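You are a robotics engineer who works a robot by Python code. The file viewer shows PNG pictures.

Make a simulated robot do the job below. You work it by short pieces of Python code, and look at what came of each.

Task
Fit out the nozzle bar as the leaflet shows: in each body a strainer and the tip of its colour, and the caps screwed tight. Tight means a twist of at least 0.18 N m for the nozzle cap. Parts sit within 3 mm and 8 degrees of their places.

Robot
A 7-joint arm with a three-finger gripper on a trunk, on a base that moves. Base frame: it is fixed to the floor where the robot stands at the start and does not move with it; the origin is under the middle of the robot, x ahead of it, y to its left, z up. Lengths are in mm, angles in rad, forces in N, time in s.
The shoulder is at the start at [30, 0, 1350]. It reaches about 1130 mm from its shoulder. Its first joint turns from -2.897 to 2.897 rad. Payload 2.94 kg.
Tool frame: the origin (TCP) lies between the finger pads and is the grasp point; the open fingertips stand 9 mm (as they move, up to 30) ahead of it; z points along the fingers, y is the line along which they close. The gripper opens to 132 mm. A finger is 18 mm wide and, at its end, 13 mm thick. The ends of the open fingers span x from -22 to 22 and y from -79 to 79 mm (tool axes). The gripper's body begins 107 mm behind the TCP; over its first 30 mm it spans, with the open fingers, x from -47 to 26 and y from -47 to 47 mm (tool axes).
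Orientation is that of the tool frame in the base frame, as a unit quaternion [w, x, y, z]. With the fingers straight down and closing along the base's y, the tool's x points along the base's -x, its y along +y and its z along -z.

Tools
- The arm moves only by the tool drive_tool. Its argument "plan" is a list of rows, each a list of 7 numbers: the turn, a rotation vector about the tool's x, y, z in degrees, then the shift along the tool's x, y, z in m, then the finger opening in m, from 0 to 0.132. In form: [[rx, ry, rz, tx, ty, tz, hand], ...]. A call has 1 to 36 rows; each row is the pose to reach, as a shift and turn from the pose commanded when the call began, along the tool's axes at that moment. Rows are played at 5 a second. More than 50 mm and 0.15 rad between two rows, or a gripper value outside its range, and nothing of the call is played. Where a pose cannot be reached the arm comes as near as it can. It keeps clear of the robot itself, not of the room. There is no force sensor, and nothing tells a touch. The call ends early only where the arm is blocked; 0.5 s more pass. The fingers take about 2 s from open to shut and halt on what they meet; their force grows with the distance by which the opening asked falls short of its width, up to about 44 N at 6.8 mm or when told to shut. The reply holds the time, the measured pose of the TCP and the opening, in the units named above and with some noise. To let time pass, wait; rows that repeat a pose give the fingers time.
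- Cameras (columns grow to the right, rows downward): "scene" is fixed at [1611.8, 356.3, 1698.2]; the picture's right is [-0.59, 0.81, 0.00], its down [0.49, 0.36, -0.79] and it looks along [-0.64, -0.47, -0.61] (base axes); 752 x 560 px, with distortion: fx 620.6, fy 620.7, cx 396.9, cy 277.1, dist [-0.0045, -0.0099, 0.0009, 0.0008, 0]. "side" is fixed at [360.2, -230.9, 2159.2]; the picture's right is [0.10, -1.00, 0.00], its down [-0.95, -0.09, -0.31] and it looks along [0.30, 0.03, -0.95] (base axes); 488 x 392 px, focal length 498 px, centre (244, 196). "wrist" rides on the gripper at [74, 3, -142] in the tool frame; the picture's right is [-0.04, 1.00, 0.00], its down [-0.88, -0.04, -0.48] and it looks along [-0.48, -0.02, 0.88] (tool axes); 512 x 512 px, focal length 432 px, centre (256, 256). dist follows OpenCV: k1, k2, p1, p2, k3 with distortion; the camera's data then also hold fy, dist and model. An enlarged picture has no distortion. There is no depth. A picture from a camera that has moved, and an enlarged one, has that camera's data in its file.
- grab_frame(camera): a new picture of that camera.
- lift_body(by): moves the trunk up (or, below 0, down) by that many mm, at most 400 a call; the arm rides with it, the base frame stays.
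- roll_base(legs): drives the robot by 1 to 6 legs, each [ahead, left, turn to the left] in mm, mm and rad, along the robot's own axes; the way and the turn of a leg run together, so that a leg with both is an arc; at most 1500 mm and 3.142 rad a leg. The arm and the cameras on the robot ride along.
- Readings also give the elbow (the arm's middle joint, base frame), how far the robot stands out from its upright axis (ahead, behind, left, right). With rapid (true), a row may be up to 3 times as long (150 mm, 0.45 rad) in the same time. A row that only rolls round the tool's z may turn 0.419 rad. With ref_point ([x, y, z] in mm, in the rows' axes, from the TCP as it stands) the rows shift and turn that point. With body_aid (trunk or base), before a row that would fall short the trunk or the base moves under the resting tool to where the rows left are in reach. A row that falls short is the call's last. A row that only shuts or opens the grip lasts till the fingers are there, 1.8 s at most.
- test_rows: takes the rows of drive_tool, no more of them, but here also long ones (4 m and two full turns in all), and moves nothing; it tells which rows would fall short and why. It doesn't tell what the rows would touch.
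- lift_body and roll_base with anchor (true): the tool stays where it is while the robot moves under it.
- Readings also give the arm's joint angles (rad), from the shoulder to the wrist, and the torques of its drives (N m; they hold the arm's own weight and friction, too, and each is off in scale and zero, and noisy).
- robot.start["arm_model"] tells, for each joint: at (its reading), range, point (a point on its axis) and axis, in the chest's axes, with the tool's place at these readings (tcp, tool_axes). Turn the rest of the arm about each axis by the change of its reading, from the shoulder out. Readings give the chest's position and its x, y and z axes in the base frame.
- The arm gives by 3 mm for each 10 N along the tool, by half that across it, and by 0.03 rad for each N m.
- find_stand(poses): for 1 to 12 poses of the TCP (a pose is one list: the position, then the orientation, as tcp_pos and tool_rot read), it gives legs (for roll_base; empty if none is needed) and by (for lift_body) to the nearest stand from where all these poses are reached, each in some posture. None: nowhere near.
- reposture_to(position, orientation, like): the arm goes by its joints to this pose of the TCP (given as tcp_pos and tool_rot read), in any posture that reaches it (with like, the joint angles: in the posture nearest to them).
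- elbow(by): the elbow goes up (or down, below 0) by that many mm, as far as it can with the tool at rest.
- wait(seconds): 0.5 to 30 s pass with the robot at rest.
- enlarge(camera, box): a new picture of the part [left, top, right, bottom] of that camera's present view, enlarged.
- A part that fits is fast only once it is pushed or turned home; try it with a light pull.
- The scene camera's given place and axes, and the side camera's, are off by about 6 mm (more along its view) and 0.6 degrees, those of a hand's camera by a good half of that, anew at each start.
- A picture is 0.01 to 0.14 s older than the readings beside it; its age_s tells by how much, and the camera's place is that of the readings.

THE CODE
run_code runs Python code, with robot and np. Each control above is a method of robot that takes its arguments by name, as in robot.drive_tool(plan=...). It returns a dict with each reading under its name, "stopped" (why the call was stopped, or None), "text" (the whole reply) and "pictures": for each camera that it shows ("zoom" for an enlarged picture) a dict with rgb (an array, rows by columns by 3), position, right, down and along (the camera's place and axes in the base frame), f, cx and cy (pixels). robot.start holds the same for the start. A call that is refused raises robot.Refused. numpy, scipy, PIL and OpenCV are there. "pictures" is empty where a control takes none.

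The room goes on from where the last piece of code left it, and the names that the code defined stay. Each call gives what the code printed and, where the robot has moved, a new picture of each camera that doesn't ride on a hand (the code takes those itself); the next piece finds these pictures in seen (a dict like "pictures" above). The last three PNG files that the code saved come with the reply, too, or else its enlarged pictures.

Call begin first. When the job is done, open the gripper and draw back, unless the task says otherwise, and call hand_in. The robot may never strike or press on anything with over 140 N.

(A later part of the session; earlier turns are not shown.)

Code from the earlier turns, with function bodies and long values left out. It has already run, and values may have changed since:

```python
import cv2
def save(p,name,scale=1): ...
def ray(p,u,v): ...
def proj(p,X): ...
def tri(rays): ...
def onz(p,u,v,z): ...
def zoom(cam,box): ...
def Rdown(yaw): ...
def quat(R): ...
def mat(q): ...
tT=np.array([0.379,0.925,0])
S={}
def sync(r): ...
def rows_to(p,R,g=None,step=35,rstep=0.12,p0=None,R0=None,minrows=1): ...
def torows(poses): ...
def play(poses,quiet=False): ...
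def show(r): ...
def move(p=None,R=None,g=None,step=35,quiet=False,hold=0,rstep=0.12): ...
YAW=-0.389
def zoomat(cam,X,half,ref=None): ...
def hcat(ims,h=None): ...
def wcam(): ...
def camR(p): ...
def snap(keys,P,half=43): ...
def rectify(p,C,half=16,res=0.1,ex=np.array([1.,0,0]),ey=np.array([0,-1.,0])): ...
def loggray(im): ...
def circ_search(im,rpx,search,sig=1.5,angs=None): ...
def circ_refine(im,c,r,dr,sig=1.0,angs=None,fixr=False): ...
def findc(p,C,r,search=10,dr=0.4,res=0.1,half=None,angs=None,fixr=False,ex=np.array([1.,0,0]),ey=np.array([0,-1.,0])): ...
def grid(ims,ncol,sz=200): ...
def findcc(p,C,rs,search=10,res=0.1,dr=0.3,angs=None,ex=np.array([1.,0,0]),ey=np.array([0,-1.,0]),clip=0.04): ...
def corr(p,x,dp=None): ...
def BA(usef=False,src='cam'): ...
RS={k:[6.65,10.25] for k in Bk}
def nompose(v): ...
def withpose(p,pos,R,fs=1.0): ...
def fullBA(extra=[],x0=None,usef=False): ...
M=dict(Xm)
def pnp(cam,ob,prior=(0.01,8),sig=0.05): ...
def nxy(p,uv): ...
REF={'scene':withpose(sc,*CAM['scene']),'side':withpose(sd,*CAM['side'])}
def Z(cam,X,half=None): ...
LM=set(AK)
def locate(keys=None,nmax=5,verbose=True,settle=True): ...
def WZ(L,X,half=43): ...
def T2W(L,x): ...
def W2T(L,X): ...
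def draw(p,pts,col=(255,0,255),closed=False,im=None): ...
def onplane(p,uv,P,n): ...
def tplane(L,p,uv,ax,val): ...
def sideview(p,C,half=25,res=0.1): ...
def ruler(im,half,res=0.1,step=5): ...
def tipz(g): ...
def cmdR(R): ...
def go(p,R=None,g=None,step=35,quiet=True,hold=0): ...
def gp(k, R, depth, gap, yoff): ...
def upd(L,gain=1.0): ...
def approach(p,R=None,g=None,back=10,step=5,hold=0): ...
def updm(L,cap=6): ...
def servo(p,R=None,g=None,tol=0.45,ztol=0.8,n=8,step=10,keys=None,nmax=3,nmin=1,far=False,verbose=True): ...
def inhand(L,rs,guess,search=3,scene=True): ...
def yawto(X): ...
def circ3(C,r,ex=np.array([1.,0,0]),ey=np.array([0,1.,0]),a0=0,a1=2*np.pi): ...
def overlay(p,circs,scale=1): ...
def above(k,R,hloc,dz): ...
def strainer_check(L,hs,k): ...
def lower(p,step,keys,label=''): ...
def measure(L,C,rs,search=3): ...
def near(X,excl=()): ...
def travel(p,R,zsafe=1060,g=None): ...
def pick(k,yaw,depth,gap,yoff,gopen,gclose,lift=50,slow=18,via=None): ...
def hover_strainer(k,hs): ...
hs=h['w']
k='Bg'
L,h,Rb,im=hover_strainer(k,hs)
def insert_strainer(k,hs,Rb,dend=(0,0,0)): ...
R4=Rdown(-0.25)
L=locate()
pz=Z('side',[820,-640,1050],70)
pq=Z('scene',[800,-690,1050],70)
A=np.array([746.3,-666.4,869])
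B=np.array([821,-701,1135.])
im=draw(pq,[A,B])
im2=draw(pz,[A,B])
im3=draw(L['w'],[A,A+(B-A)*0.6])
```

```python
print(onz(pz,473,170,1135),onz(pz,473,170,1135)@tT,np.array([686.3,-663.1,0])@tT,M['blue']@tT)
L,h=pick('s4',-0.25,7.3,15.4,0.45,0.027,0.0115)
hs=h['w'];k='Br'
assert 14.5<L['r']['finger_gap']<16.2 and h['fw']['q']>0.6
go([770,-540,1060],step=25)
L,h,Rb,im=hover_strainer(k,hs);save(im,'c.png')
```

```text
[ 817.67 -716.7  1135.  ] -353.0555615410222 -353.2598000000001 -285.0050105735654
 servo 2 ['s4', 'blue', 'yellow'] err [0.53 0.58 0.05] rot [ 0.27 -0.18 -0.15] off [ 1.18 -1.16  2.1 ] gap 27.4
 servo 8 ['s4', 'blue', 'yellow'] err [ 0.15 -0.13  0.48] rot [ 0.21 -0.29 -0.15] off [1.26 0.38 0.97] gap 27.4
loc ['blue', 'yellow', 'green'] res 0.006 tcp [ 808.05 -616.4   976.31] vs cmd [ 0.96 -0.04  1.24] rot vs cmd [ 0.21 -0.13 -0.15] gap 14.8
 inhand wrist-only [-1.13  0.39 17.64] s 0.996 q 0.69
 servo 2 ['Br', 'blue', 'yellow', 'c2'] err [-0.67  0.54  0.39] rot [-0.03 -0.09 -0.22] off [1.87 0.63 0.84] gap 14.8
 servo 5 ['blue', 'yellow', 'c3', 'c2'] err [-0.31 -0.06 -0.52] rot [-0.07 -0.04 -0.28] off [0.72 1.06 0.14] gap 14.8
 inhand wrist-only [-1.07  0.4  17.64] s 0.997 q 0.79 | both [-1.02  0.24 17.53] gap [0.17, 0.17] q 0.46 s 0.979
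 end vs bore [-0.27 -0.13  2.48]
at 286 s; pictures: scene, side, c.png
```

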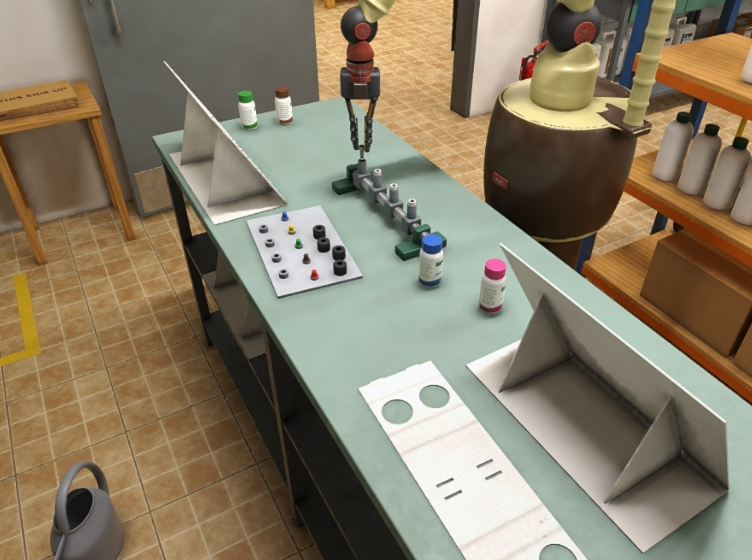

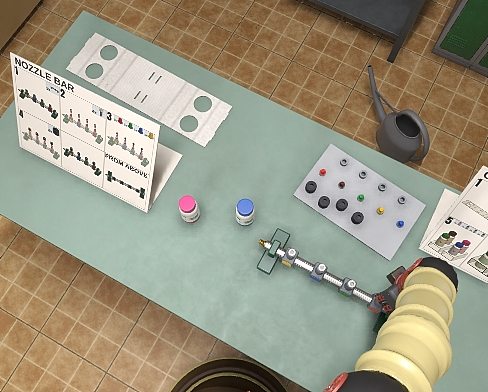

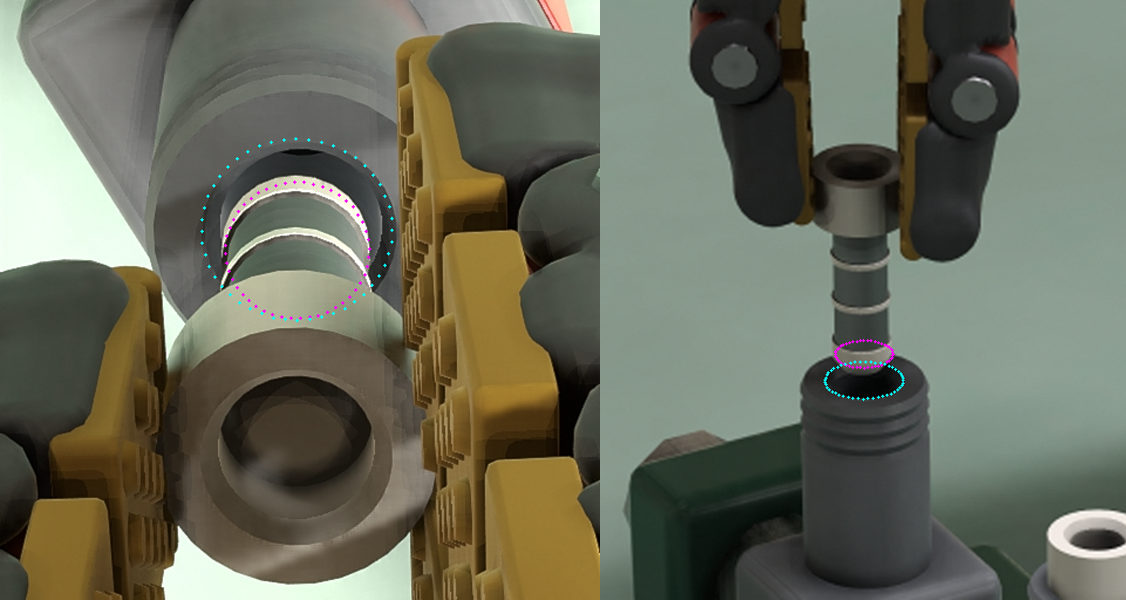

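```python
save(insert_strainer(k,hs,Rb,(0.45,-0.15,0)),'a.png')
def pregrasp(k,yaw,depth,gap,yoff,gopen,xoff=-0.9,tol=0.6):
    R=Rdown(yaw); g1=M[k]-R@np.array([xoff,yoff,0])+[0,0,tipz(gap)-depth]
    travel(g1,R,g=gopen)
    L=servo(g1+[0,0,depth+15],R,far=True,n=2,nmin=2,step=25)
    assert k in L['used']
    S['n']=1
    L=servo(g1,R,tol=tol,keys=[k]+near(M[k],[k]),n=10)
    assert k in L['used']
    return L,g1
k='yellow'
L,g1=pregrasp(k,yawto(M[k]),10.3,9.2,0.9,0.022)
save(hcat([WZ(L,T2W(L,[0,0,22]),60),Z('scene',M[k],24)]),'b.png');print(W2T(L,M[k]))
```

```text
lower  ['yellow', 'c3', 'c2'] err [-0.35 -0.16 -0.35] rot [-0.04 -0.06 -0.24] gap 14.8 tq [1.49, -16.44, -16.37, -8.86, 0.1, 0.09, -0.08]
 inhand wrist-only [-1.05  0.41 17.64] s 0.998 q 0.80
 lower  ['yellow', 'c3', 'c2'] err [-0.69 -0.22  0.04] rot [-0.04 -0.13 -0.24] gap 14.4 tq [2.43, -16.89, -16.12, -7.63, -0.19, 0.31, -0.23]
 inhand wrist-only [-0.62  0.46 17.64] s 1.002 q 0.76
 lower  ['yellow', 'c3', 'c2'] err [0.62 0.36 0.12] rot [-0.03 -0.03 -0.23] gap 14.4 tq [1.63, -17.54, -16.07, -8.01, 0.08, -0.06, -0.05]
 inhand wrist-only [-0.6   0.46 17.64] s 1.002 q 0.77
 lower  ['yellow', 'c3'] err [-0.18  0.43  1.2 ] rot [-0.05 -0.03 -0.23] gap 14.4 tq [1.97, -17.02, -15.52, -7.51, 0.01, 0.26, -0.12]
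 inhand wrist-only [-0.6   0.45 17.64] s 1.002 q 0.77
loc ['blue', 'yellow', 'c3', 'c2', 'brown'] res 0.026 tcp [ 521.39 -547.31 1022.61] vs cmd [-1.02 -0.5   2.04] rot vs cmd [-0.02 -0.09 -0.22] gap 26.7
 measure [ 522.72 -544.79  973.02] gap [0.02, 0.02] q 0.90 0.51 s 1.000
 seat [-0.63 -0.11  9.04]
 servo 2 ['yellow', 'blue', 'green'] err [-0.35 -0.61  0.3 ] rot [ 0.14 -0.08  0.03] off [ 0.07  0.48 -0.45] gap 21.7
 servo 2 ['yellow', 'green', 'blue'] err [0.19 0.19 0.78] rot [ 0.15 -0.1   0.04] off [0.54 0.7  0.12] gap 21.7
[-0.59  0.91 14.02]
at 305 s; pictures: scene, side, a.png, b.png
```

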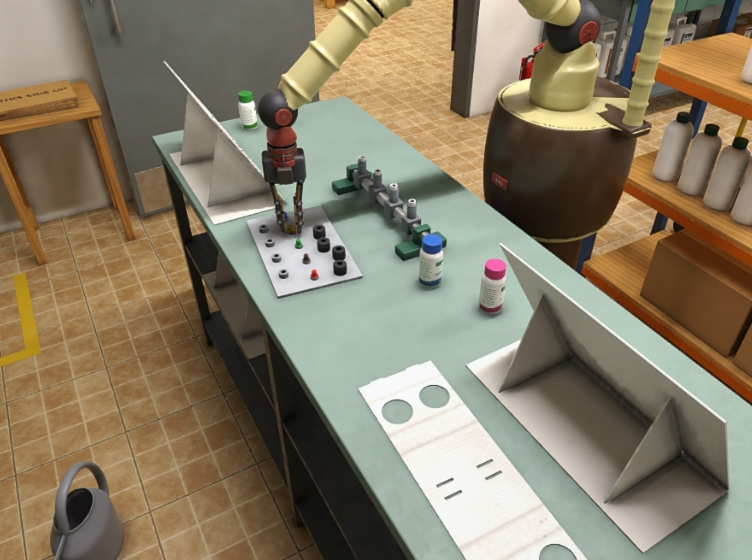

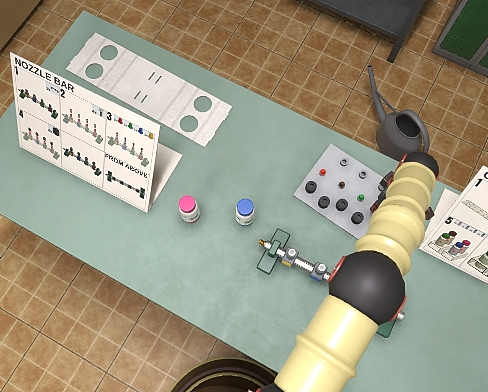

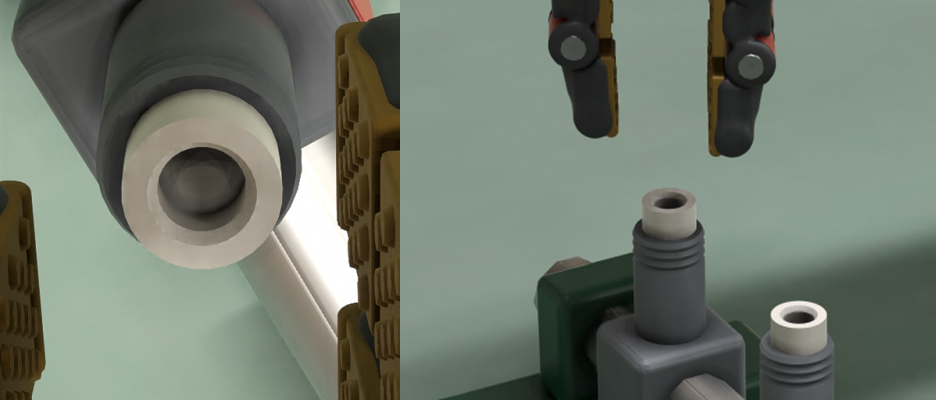

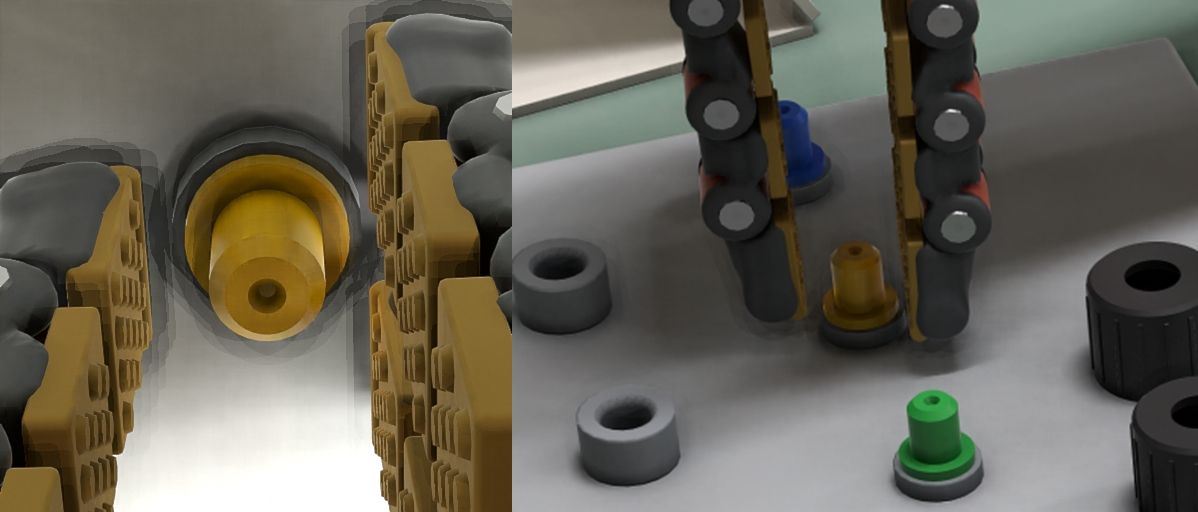

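```python
LM.discard(k); guess=W2T(L,M[k])
move(g=0.0055,hold=3)
go(g1+[0,0,10],step=2.5); go(g1+[0,0,40],step=10)
L=locate(nmax=4)
h=inhand(L,RS[k],guess-[0,0,0.3])
sv=ruler(sideview(Z('scene',h['X']-[0,0,10],24),h['X']-[0,0,10],20,0.0667),20,0.0667)
save(hcat([WZ(L,T2W(L,[0,0,25]),43),sv,h['fw']['vis']],600),'a.png')
```

```text
t 306.8 tcp [ 772.9 -560.1  905.7] err [0.26 0.34 0.44] rot err [0.1  0.05 0.03] gap 9.3 q [ 0.1   0.88  0.43  0.98  0.    0.84 -1.32]
loc ['blue', 'c4', 'c2'] res 0.015 tcp [ 774.48 -560.9   946.09] vs cmd [ 1.9  -0.39  1.09] rot vs cmd [0.16 0.05 0.02] gap 9.3
 inhand wrist-only [-0.76  0.64 13.72] s 0.981 q 0.84 | both [-0.83  0.61 13.86] gap [0.02, 0.02] q 0.54 s 0.943
at 310 s; pictures: scene, side, a.png
```

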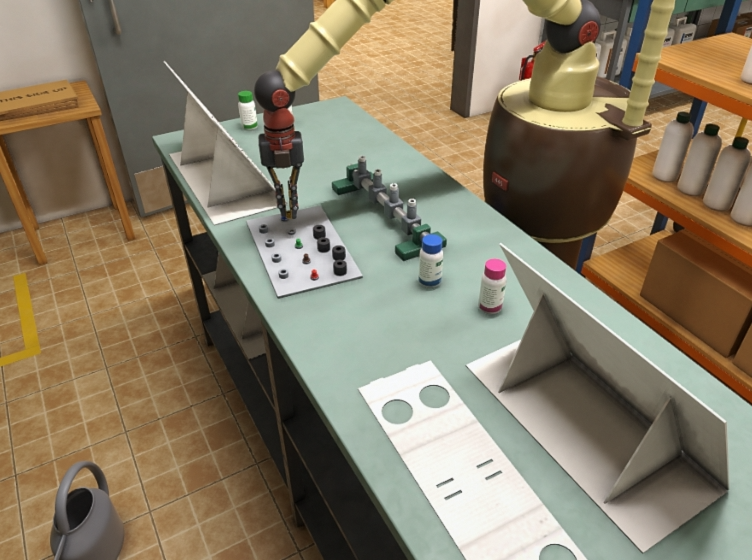

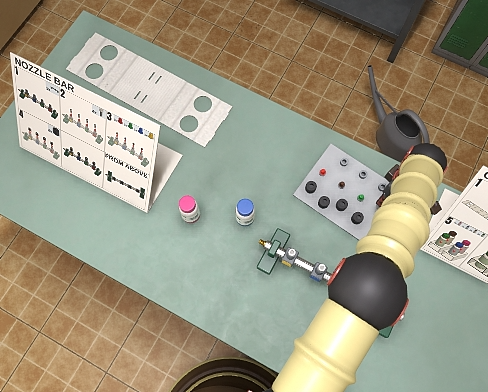

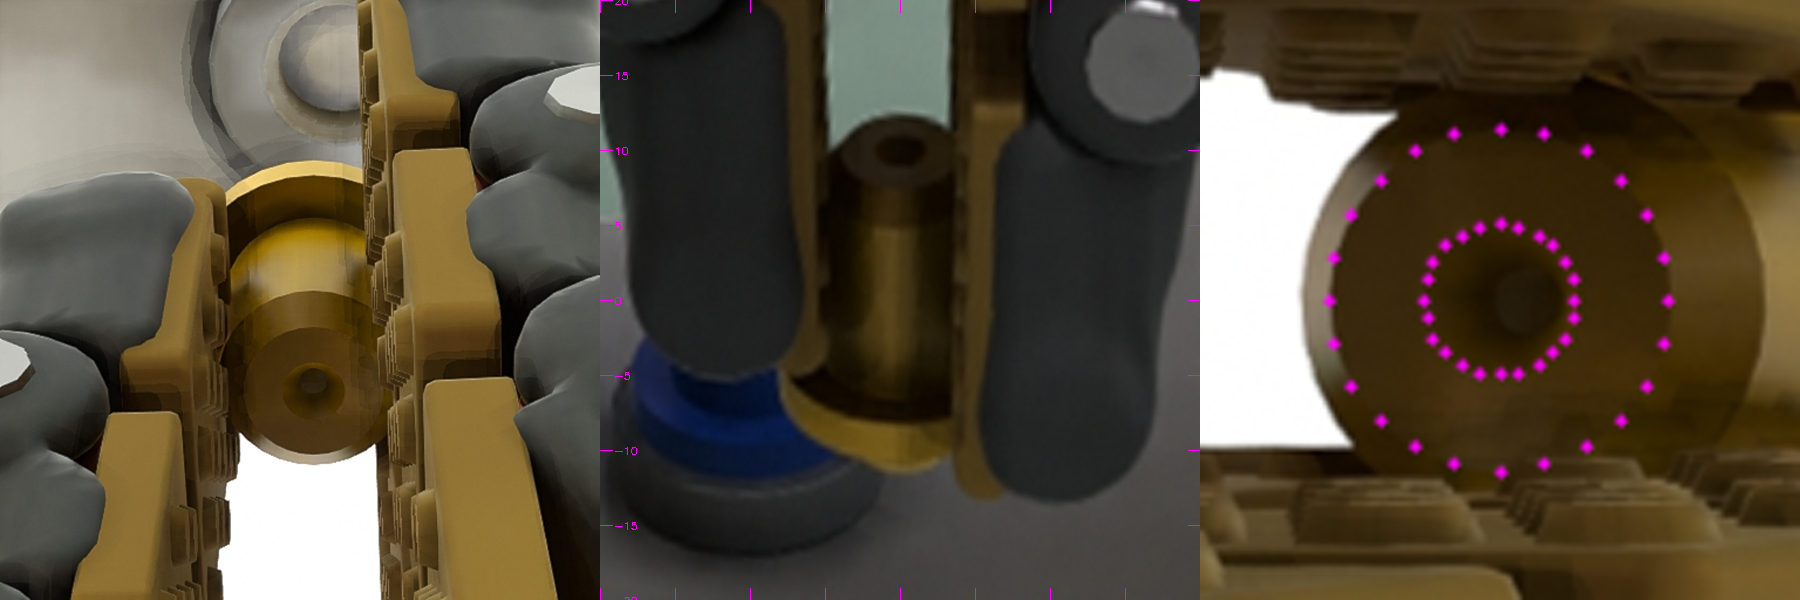

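```python
RS_tip=[1.78,3.97]
for q in ('red','green','blue','yellow','brown'): RS[q]=RS_tip
def tip_check(L,hs,k):
    ex,ey=L['R'][:,0],L['R'][:,1]
    cs=[(circ3(T2W(L,hs+[0,0,13.5]),8.0,ex,ey),(255,0,255)),(circ3(M[k],8.2),(0,255,255))]
    a=overlay(WZ(L,T2W(L,hs+[0,0,12]),43),cs);b=overlay(Z('scene',M[k]+[0,0,10],20),cs)
    print(' spigot vs recess',T2W(L,hs+[0,0,20])-M[k])
    return hcat([a,b[:,130:-130]],560)
def hover_tip(k,hs):
    Rb=Rdown(yawto(M[k])); keys=near(M[k],[k])
    travel(above(k,Rb,hs,20+30),Rb,zsafe=1055)
    L=servo(above(k,Rb,hs,20+14),Rb,far=True,n=2,nmin=2,nmax=4,step=20,keys=keys)
    S['n']=1
    L=servo(above(k,Rb,hs,20+2.5),Rb,keys=keys,nmin=3,nmax=4,tol=0.7,ztol=1.2)
    h=inhand(L,RS_tip,hs)
    return L,h,Rb,tip_check(L,hs,k)
hs=h['t'];k='Sy'
L,h,Rb,im=hover_tip(k,hs);save(im,'a.png')
```

```text
servo 2 ['Sb', 'c2', 'c1'] err [ 0.13  1.23 -0.28] rot [0.08 0.08 0.05] off [ 0.86 -1.28  1.37] gap 9.3
 servo 3 ['Sb', 'c2', 'c1'] err [-0.29  0.58 -0.11] rot [0.07 0.03 0.07] off [ 0.39 -0.21  1.59] gap 9.3
 inhand wrist-only [-0.74  0.62 13.86] s 1.000 q 0.81 | both [-0.75  0.57 13.88] gap [0.05, 0.05] q 0.45 s 0.986
 spigot vs recess [-0.3   0.62  2.4 ]
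at 322 s; pictures: scene, side, a.png
```

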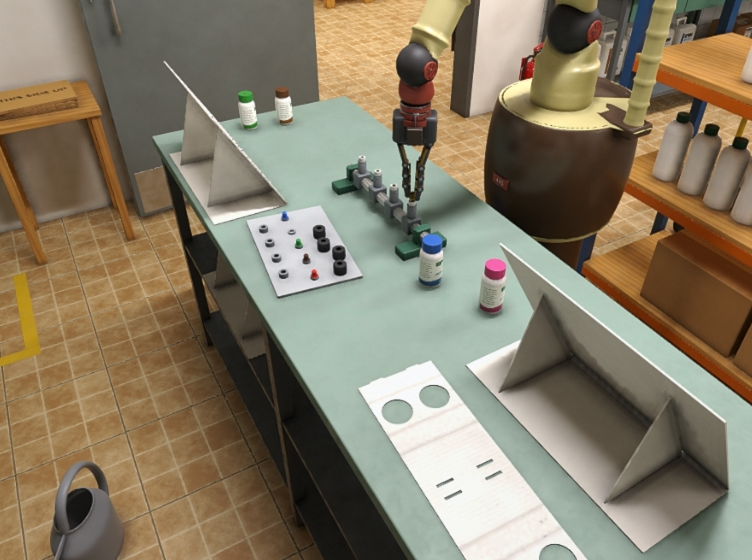

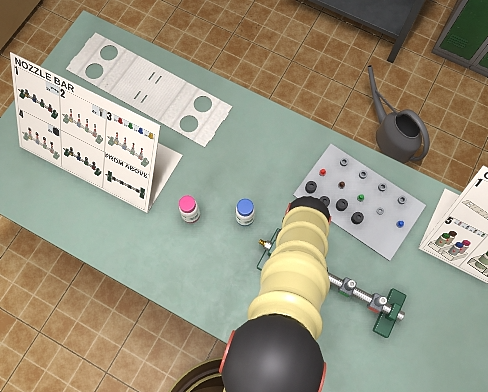

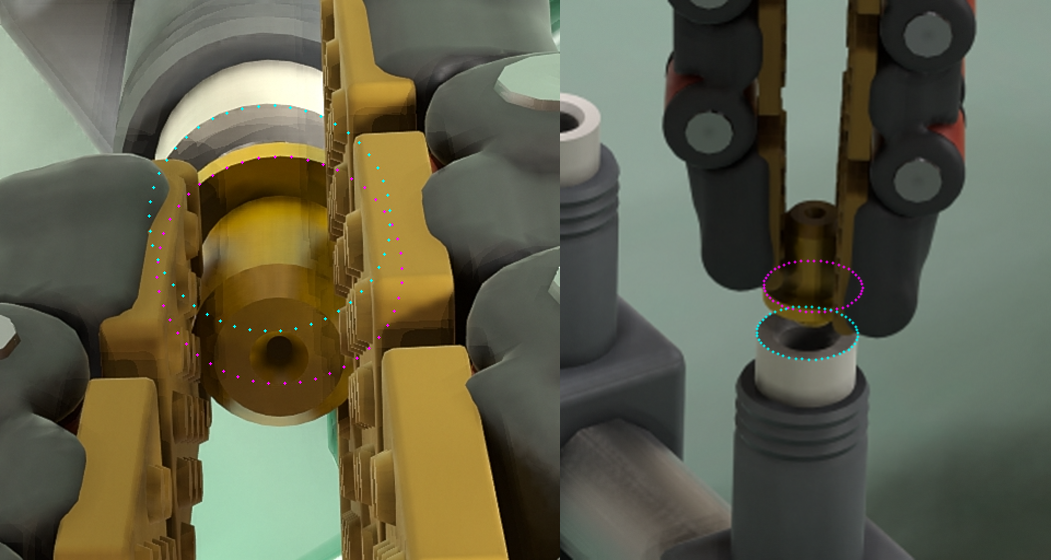

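```python
def insert_tip(k,hs,Rb):
    keys=near(M[k],[k]); b='B'+k[1]; sh=0.4*(M[b]-M[k])*[1,1,0]
    for dz,st in ((18,1.5),(16.3,1)):
        p=above(k,Rb,hs,dz)+sh
        L=lower(p,st,keys); h=inhand(L,RS_tip,hs,scene=False); e=L['p']-p
        assert np.linalg.norm(h['w']-hs)<0.7 and abs(e[2])<2.2
        S['off']=S['off']+0.5*e*[1,1,0.8]
    if e[2]>0.9:
        L=lower(p,1,keys)
    move(g=0.020,hold=2,quiet=True)
    go(S['pd']+[0,0,28],step=7)
    L=locate(keys)
    X,pw,ps=measure(L,M[k]+[0,0,16],RS_tip);print(' seat vs strainer',X-M[k],'vs body',X-M[b])
    n='T'+k[1]; LM.discard(k); M[n]=X; RS[n]=RS_tip; LM.add(n)
    im=hcat([pw,ps],450); save(im,'a.png')
    assert abs(X[2]-M[k][2]-16)<0.6
    return im
im=insert_tip(k,hs,Rb)
```

```text
lower  ['Sb', 'c2', 'c1'] err [ 0.52 -0.1  -0.21] rot [0.04 0.05 0.07] gap 9.3 tq [2.25, -16.01, -16.2, -8.31, 0.02, -0.09, -0.15]
 inhand wrist-only [-0.73  0.62 13.86] s 1.000 q 0.84
 lower  ['Sb', 'c2', 'c1'] err [ 0.36  0.04 -0.01] rot [0.07 0.1  0.05] gap 9.3 tq [2.06, -16.4, -15.89, -8.79, -0.02, -0.09, -0.17]
 inhand wrist-only [-0.73  0.61 13.86] s 0.999 q 0.85
loc ['Sb', 'c2', 'c1', 'red'] res 0.012 tcp [ 615.13 -323.66 1031.04] vs cmd [0.31 0.28 1.27] rot vs cmd [0.03 0.14 0.06] gap 20.0
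 measure [ 616.32 -322.45  988.57] gap [0.07, 0.07] q 0.93 0.53 s 0.999
 seat vs strainer [ 0.48  0.69 15.46] vs body [ 0.14  0.88 24.58]
at 328 s; pictures: scene, side, a.png
```

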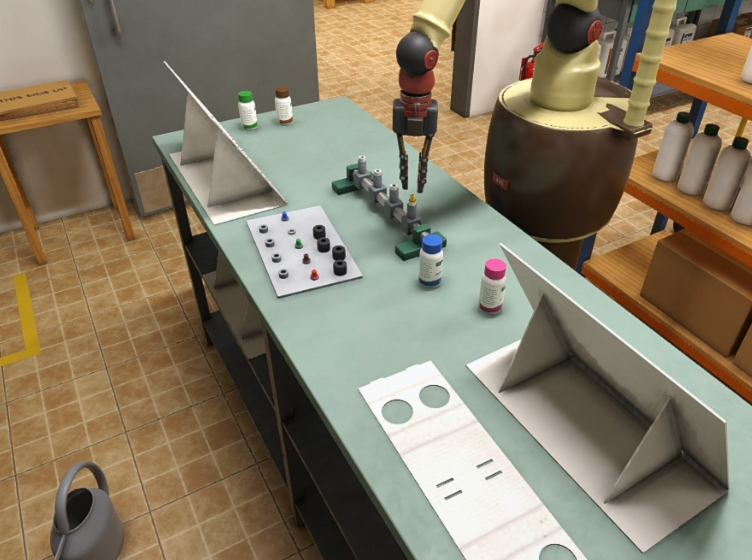

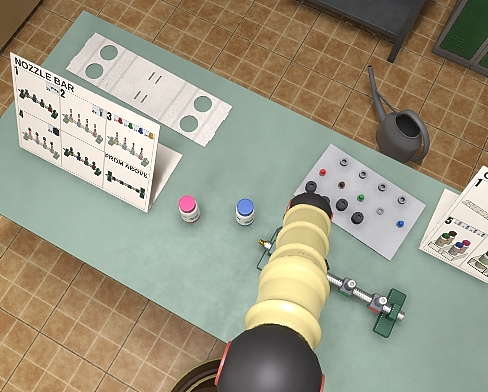

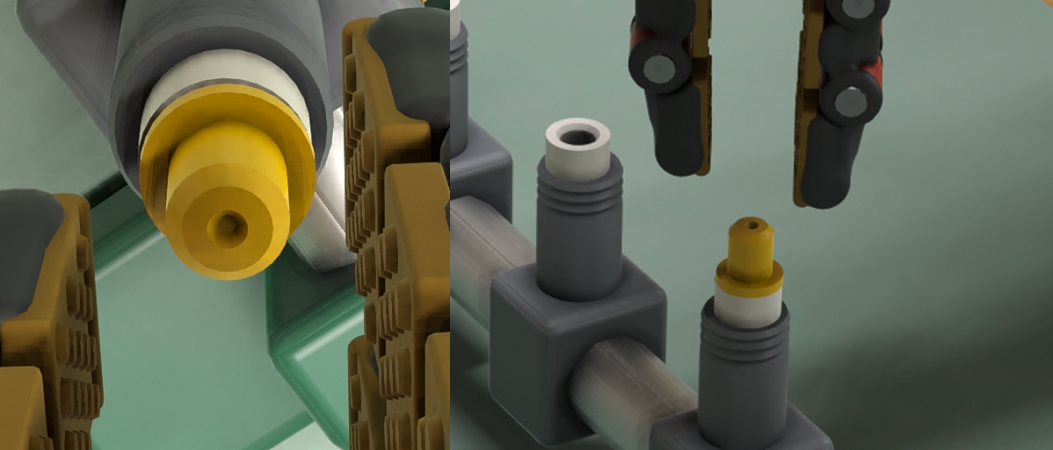

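```python
def insert_tip(k,hs,Rb):
    keys=near(M[k],[k]); b='B'+k[1]; sh=0.6*(M[b]-M[k])*[1,1,0]
    for dz,st in ((17.7,1.5),(15.9,1)):
        p=above(k,Rb,hs,dz)+sh
        L=lower(p,st,keys); h=inhand(L,RS_tip,hs,scene=False); e=L['p']-p
        assert np.linalg.norm(h['w']-hs)<0.7 and abs(e[2])<2.2
        S['off']=S['off']+0.5*e*[1,1,0.8]
    if e[2]>0.9:
        L=lower(p,1,keys)
    move(g=0.020,hold=2,quiet=True)
    go(S['pd']+[0,0,28],step=7)
    L=locate(keys)
    X,pw,ps=measure(L,M[k]+[0,0,15.5],RS_tip);print(' seat vs strainer',X-M[k],'vs body',X-M[b])
    n='T'+k[1]; LM.discard(k); M[n]=X; RS[n]=RS_tip; LM.add(n)
    im=hcat([pw,ps],400); save(im,'a.png')
    assert abs(X[2]-M[k][2]-15.5)<0.6
    return im
def pick_tip(k,yaw):
    L,g1=pregrasp(k,yaw,10.3,9.3,0.65,0.022,xoff=-0.7)
    LM.discard(k); guess=W2T(L,M[k])
    move(g=0.0055,hold=3,quiet=True)
    go(g1+[0,0,10],step=2.5); go(g1+[0,0,40],step=10)
    L=locate(nmax=4)
    h=inhand(L,RS[k],guess-[0,0,0.2],scene=abs(yaw-yawto(M[k]))<0.2)
    assert 8.3<L['r']['finger_gap']<10.5 and h['fw']['q']>0.6
    return L,h
go([616,-323,1060],step=25); go([700,-500,1060],Rdown(-0.3))
L,h=pick_tip('blue',-0.3); hs=h['w']; k='Sb'
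go(S['pd']+20*tT+[0,0,20]); go([S['pd'][0],S['pd'][1],1055]);go([690,-500,1055])
L,h,Rb,im=hover_tip(k,hs);save(im,'b.png')
```

```text
servo 2 ['blue'] err [-0.78  0.8   0.27] rot [ 0.04  0.04 -0.25] off [-1.83 -1.73  1.18] gap 22.3
 servo 8 ['blue'] err [-0.04  0.24 -0.09] rot [-0.08 -0.04 -0.14] off [-0.08 -0.24  1.13] gap 22.3
loc [] res 0.0 tcp [ 740.36 -612.24  945.16] vs cmd [-0.47 -0.09  1.17] rot vs cmd [-0.02  0.16 -0.26] gap 8.7
 inhand wrist-only [-0.74  0.86 12.96] s 1.008 q 0.91
 servo 2 ['Sg', 'c2', 'c3', 'brown'] err [-0.1   0.46 -0.64] rot [ 0.23  0.09 -0.3 ] off [0.65 1.01 2.95] gap 8.5
 servo 3 ['Sg', 'c2', 'c3', 'brown'] err [ 0.04 -0.53  0.07] rot [ 0.22  0.08 -0.29] off [0.29 0.68 1.98] gap 8.5
 inhand wrist-only [-0.71  0.91 12.96] s 1.007 q 0.92 | both [-0.3   0.88 12.07] gap [0.04, 0.04] q 0.45 s 0.977
 spigot vs recess [ 0.   -0.4   2.57]
at 367 s; pictures: scene, side, b.png
```

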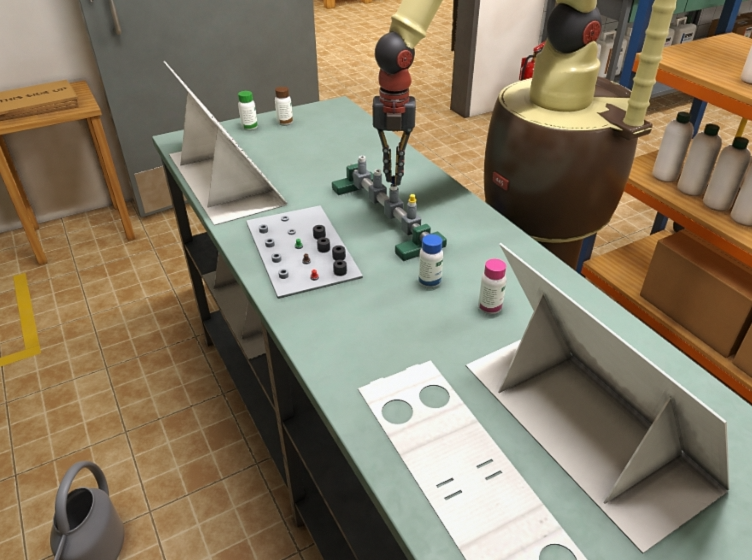

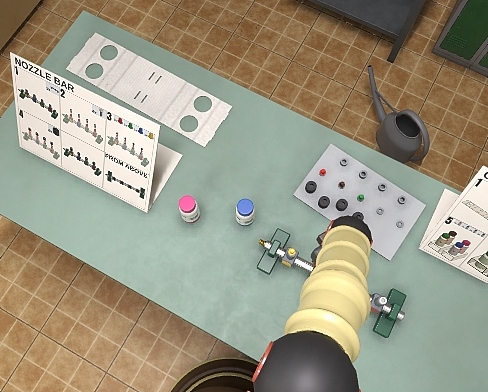

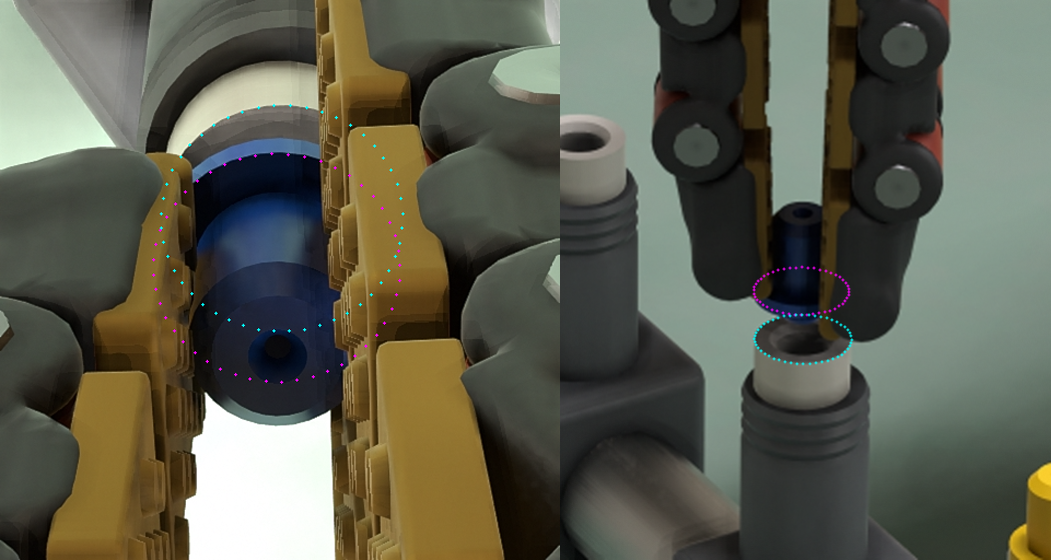

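```python
hs=h['t']; im=insert_tip(k,hs,Rb)
L,h=pick_tip('green',yawto(M['green'])); hs=h['t']; k='Sg'
L,h,Rb,im=hover_tip(k,hs);save(im,'b.png')
```

```text
lower  ['Sg', 'c2', 'c3'] err [ 0.09 -0.45 -1.83] rot [ 0.23  0.11 -0.31] gap 8.5 tq [1.79, -16.22, -16.12, -8.57, 0.06, -0.02, -0.17]
 inhand wrist-only [-0.29  0.93 12.07] s 1.001 q 0.95
 lower  ['Sg', 'c2', 'c3'] err [ 0.16 -0.48 -0.04] rot [ 0.23  0.11 -0.3 ] gap 8.5 tq [1.42, -16.73, -15.44, -7.93, 0.04, 0.02, -0.11]
 inhand wrist-only [-0.29  0.93 12.07] s 1.001 q 0.94
loc ['Sg', 'c4', 'c2', 'c3', 'brown'] res 0.022 tcp [ 585.67 -396.52 1028.58] vs cmd [0.32 1.81 0.8 ] rot vs cmd [-0.2  -0.13 -0.29] gap 19.8
 measure [ 585.71 -397.53  988.48] gap [0.0, 0.0] q 0.99 0.40 s 1.001
 seat vs strainer [-0.11 -0.07 15.44] vs body [ 0.46 -0.44 24.55]
 servo 2 ['green', 'c3', 'c4'] err [ 0.37 -0.83  0.32] rot [-0.01 -0.04 -0.28] off [0.45 0.38 2.03] gap 22.2
 servo 7 ['green', 'c3', 'c4'] err [ 0.4  -0.4   0.54] rot [ 0.01 -0.01 -0.27] off [0.67 0.29 0.61] gap 22.2
loc ['c3', 'c4', 'c2'] res 0.007 tcp [ 804.06 -506.35  946.69] vs cmd [ 0.23 -0.    2.12] rot vs cmd [ 0.02  0.15 -0.27] gap 9.2
 inhand wrist-only [-0.36  0.81 13.59] s 1.001 q 0.94 | both [-0.41  0.82 13.7 ] gap [0.01, 0.01] q 0.47 s 0.971
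 servo 2 ['Sr', 'c4', 'c3', 'c1'] err [ 0.27  0.15 -0.31] rot [-0.01  0.01 -0.25] off [1.52 1.86 0.84] gap 9.2
 servo 5 ['Sr', 'c4', 'c3', 'c1'] err [-0.29  0.18 -0.52] rot [-0.02 -0.03 -0.24] off [0.39 1.15 0.47] gap 9.2
 inhand wrist-only [-0.36  0.77 13.7 ] s 1.001 q 0.95 | both [-0.31  0.76 13.59] gap [0.01, 0.01] q 0.38 s 0.968
 spigot vs recess [-0.27  0.17  1.98]
at 408 s; pictures: scene, side, a.png, b.png
```

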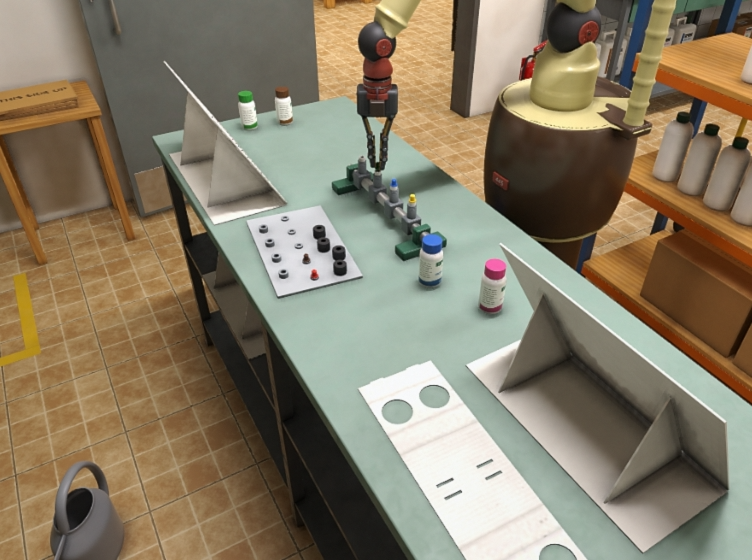

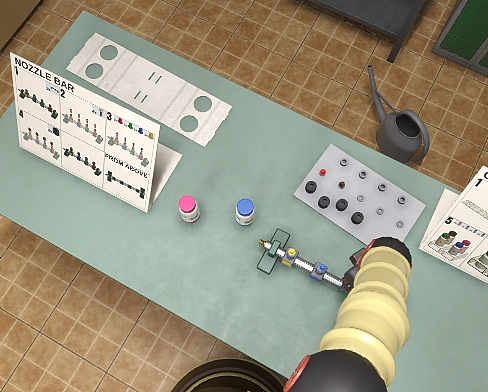

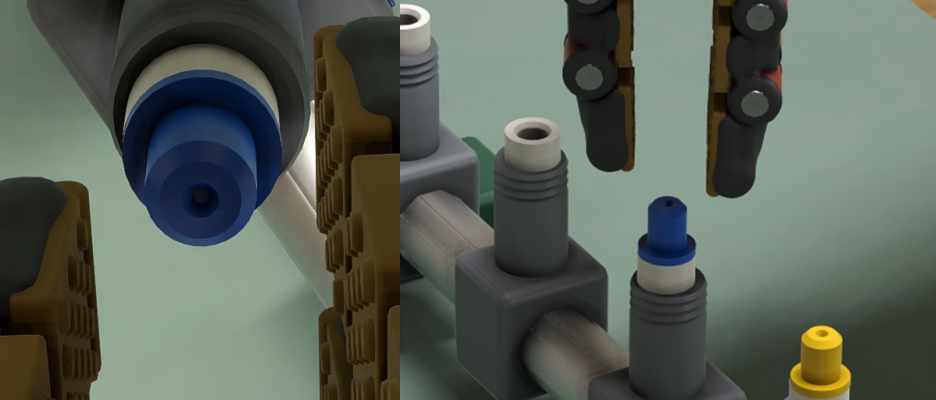

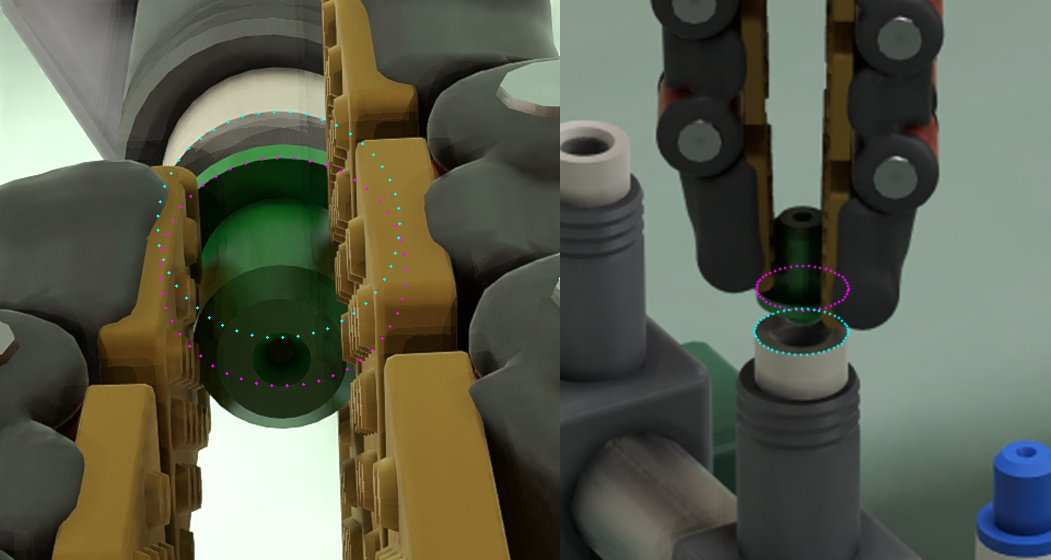

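```python
im=insert_tip(k,hs,Rb)
L,h=pick_tip('red',yawto(M['red'])); hs=h['t']; k='Sr'
L,h,Rb,im=hover_tip(k,hs);save(im,'b.png')
```

```text
lower  ['Sr', 'c4', 'c3'] err [0.35 0.34 0.29] rot [-0.04  0.03 -0.25] gap 9.2 tq [1.83, -16.81, -15.58, -8.42, 0.06, -0.04, -0.17]
 inhand wrist-only [-0.36  0.77 13.7 ] s 1.001 q 0.95
 lower  ['Sr', 'c4', 'c3'] err [-0.4  -0.87  0.25] rot [-0.04  0.07 -0.27] gap 9.2 tq [1.11, -16.57, -16.23, -8.57, -0.05, -0.11, -0.08]
 inhand wrist-only [-0.36  0.77 13.7 ] s 1.001 q 0.95
loc ['Sr', 'c4', 'c1'] res 0.005 tcp [ 555.92 -470.74 1030.08] vs cmd [1.88 1.69 0.12] rot vs cmd [-0.01  0.04 -0.24] gap 20.2
 measure [ 553.58 -471.68  988.56] gap [0.05, 0.05] q 0.98 0.45 s 0.999
 seat vs strainer [-0.52 -1.39 15.51] vs body [-0.72 -0.8  24.6 ]
 servo 2 ['red', 'c1', 'brown'] err [-0.18  0.01  0.6 ] rot [-0.23 -0.19 -0.14] off [3.   1.15 0.47] gap 22.2
 servo 3 ['red', 'c1', 'brown'] err [-0.57  0.03 -0.08] rot [-0.19 -0.18 -0.14] off [1.51 0.12 1.  ] gap 22.2
loc ['c1', 'brown', 'c2'] res 0.008 tcp [ 866.87 -399.96  945.24] vs cmd [ 0.99 -0.65  1.04] rot vs cmd [-0.21  0.06 -0.11] gap 9.6
 inhand wrist-only [-1.58  0.41 12.97] s 1.001 q 0.98 | both [-1.52  0.4  12.83] gap [0.02, 0.02] q 0.62 s 0.967
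 servo 2 ['c2'] err [ 0.25 -0.63  0.45] rot [ 0.02 -0.03 -0.13] off [ 0.59  1.7  -0.79] gap 9.6
 servo 4 ['c3', 'c2'] err [-0.41 -0.44  0.91] rot [ 0.04 -0.09 -0.14] off [ 0.3   0.95 -0.19] gap 9.6
 inhand wrist-only [-1.47  0.43 12.83] s 0.999 q 0.98 | both [-1.43  0.29 12.74] gap [0.14, 0.14] q 0.44 s 0.987
 spigot vs recess [-0.35 -0.42  3.42]
at 444 s; pictures: scene, side, a.png, b.png
```

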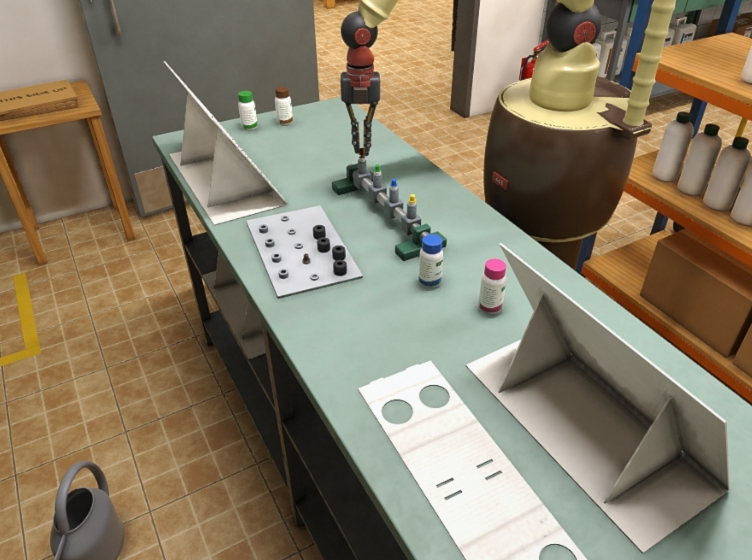

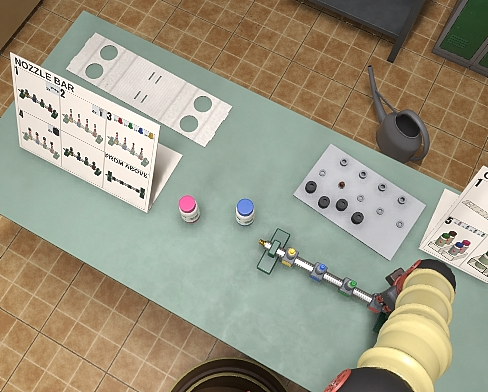

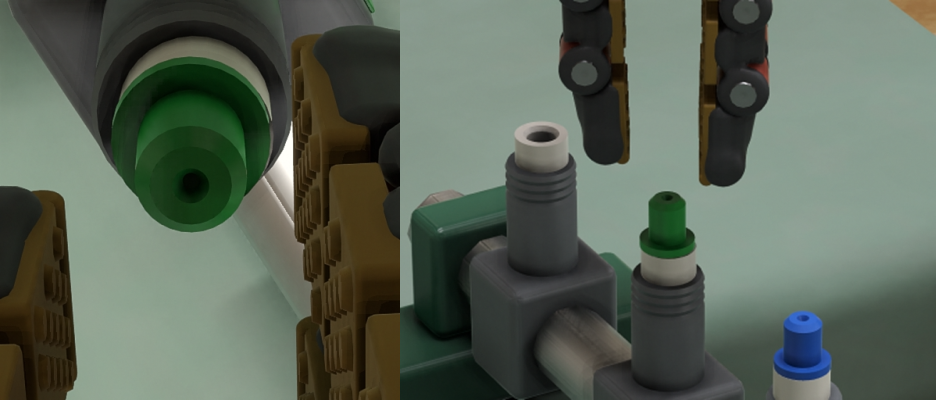

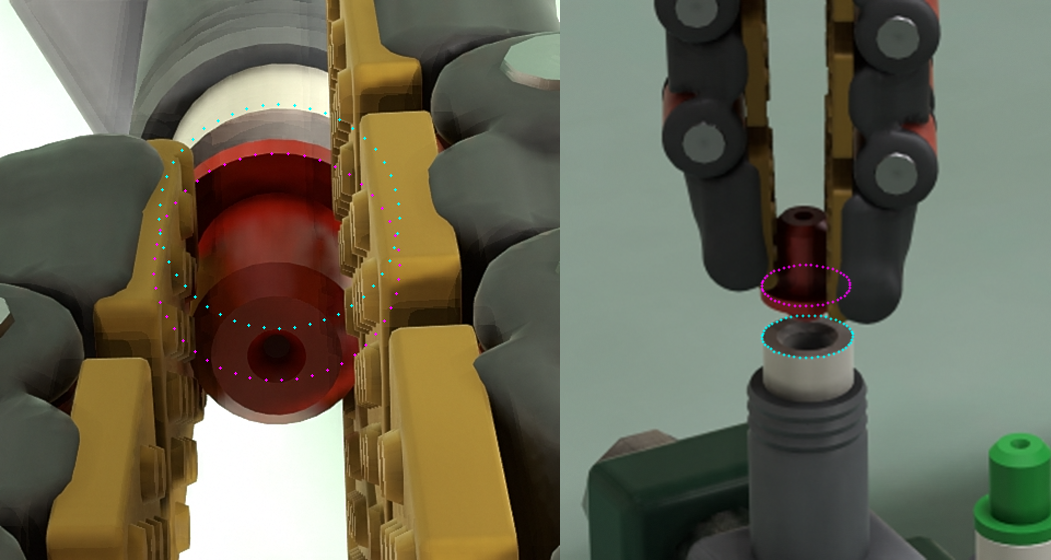

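```python
im=insert_tip(k,hs,Rb)
go([S['pd'][0],S['pd'][1],1060],step=20)
go([560,-434,1075],Rdown(YAW),g=0.1)
L=locate(nmax=7)
for c in 'ybgr':
    X,pw,ps=measure(L,M['T'+c],RS_tip); print(c,X-M['B'+c])
save(hcat([L['w'],Z('scene',[570,-434,970],50)],560),'b.png')
```

```text
lower  ['c3', 'c2'] err [0.07 0.18 0.06] rot [ 0.03 -0.07 -0.16] gap 9.6 tq [1.68, -16.91, -16.23, -8.93, 0.01, 0.03, -0.07]
 inhand wrist-only [-1.47  0.43 12.83] s 0.999 q 0.99
 lower  ['c3', 'c2'] err [-0.32  1.01  1.11] rot [-0.   -0.12 -0.14] gap 9.6 tq [2.23, -16.86, -15.83, -8.83, 0.03, -0.08, -0.16]
 inhand wrist-only [-1.47  0.43 12.83] s 0.999 q 1.00
 lower  ['c3', 'c2'] err [-0.22 -0.5  -0.35] rot [ 0.01 -0.12 -0.13] gap 9.6 tq [1.81, -16.92, -16.15, -8.48, -0.03, -0.03, -0.14]
loc ['c3', 'c2', 'c1'] res 0.009 tcp [ 520.94 -546.43 1029.12] vs cmd [-1.07  1.12 -0.36] rot vs cmd [ 0.08 -0.08 -0.09] gap 20.0
 measure [ 522.97 -545.57  988.46] gap [0.04, 0.04] q 0.93 0.48 s 1.000
 seat vs strainer [ 0.25 -0.77 15.45] vs body [-0.38 -0.88 24.49]
loc ['Tg', 'Tb', 'Tr', 'Ty', 'c4', 'c3', 'c2'] res 0.04 tcp [ 561.5  -435.21 1075.46] vs cmd [1.68 0.34 0.73] rot vs cmd [ 0.09 -0.25 -0.01] gap 99.6
 measure [ 616.29 -322.43  988.59] gap [0.0, 0.0] q 0.92 0.45 s 1.006
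y [ 0.1   0.89 24.59]
 measure [ 585.72 -397.55  988.46] gap [0.01, 0.01] q 0.99 0.45 s 1.003
b [ 0.47 -0.47 24.53]
 measure [ 553.59 -471.67  988.53] gap [0.04, 0.04] q 0.97 0.44 s 1.001
g [-0.71 -0.79 24.57]
 measure [ 523.02 -545.63  988.5 ] gap [0.06, 0.06] q 0.98 0.54 s 1.003
r [-0.34 -0.95 24.52]
at 456 s; pictures: scene, side, a.png, b.png
```

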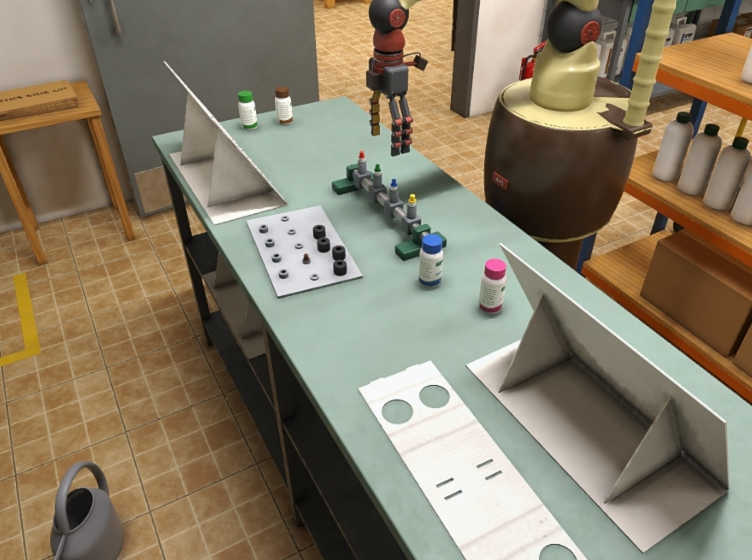

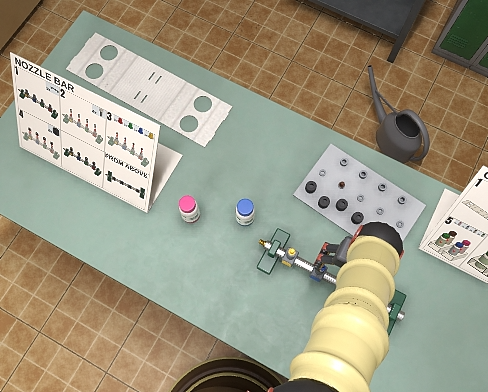

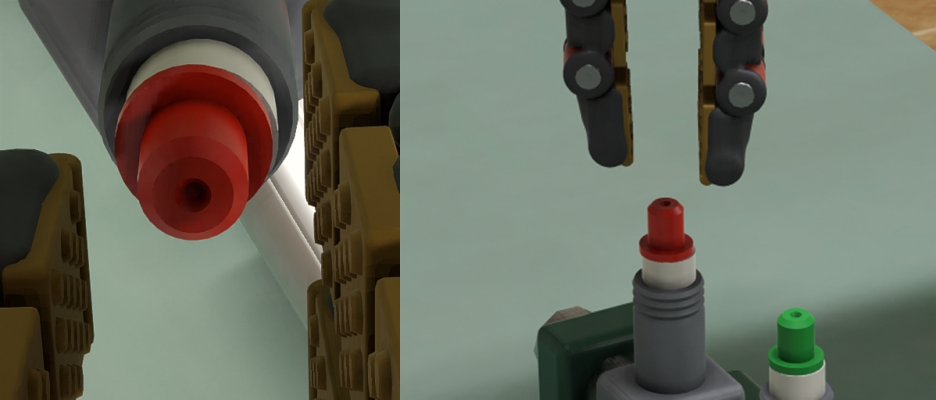

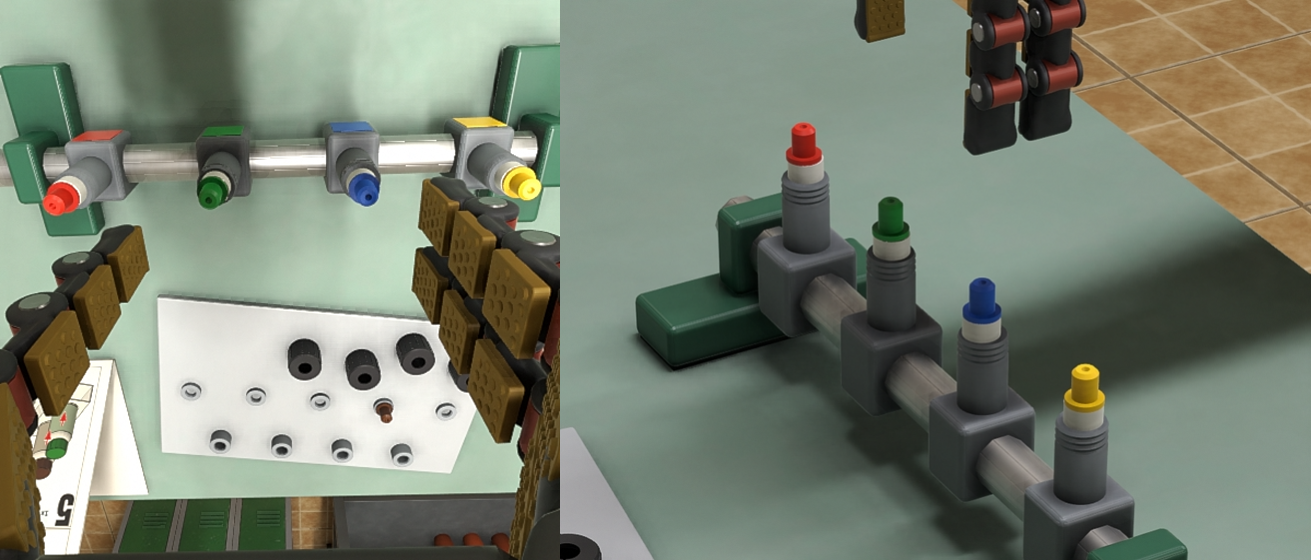

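```python
BAR0=Z('scene',[570,-434,930],62); SC0=robot.grab_frame(camera='scene')['pictures']['scene']
go([700,-434,1060],Rdown(0.2),g=0.09)
go([790,-490,1010],Rdown(0.2))
L=locate()
ims=[]
for k,z in (('green',876),('yellow',876),('s2',884),('s3',884)):
    C=np.r_[M[k][:2],z]; im=rectify(WZ(L,C),C,15,0.1)
    for a in range(0,300,50): cv2.line(im,(a,145),(a,155),(255,0,255),1);cv2.line(im,(145,a),(155,a),(255,0,255),1)
    ims.append(im)
save(hcat(ims),'a.png')
T=np.array([robot.wait(seconds=0.5)['joint torques'] for i in range(8)]);print(T.mean(0),T.std(0)*100)
```

```text
loc ['c3', 'c4', 'brown', 'c2'] res 0.009 tcp [ 793.21 -491.8  1010.97] vs cmd [ 3.39 -0.25  1.24] rot vs cmd [-0.11 -0.15 -0.17] gap 89.6
[  1.69 -24.79 -19.69 -11.74   0.1   -0.02  -0.14] [17.25 30.45 22.33 25.21  3.42  2.67  3.7 ]
at 463 s; pictures: scene, side, a.png
```

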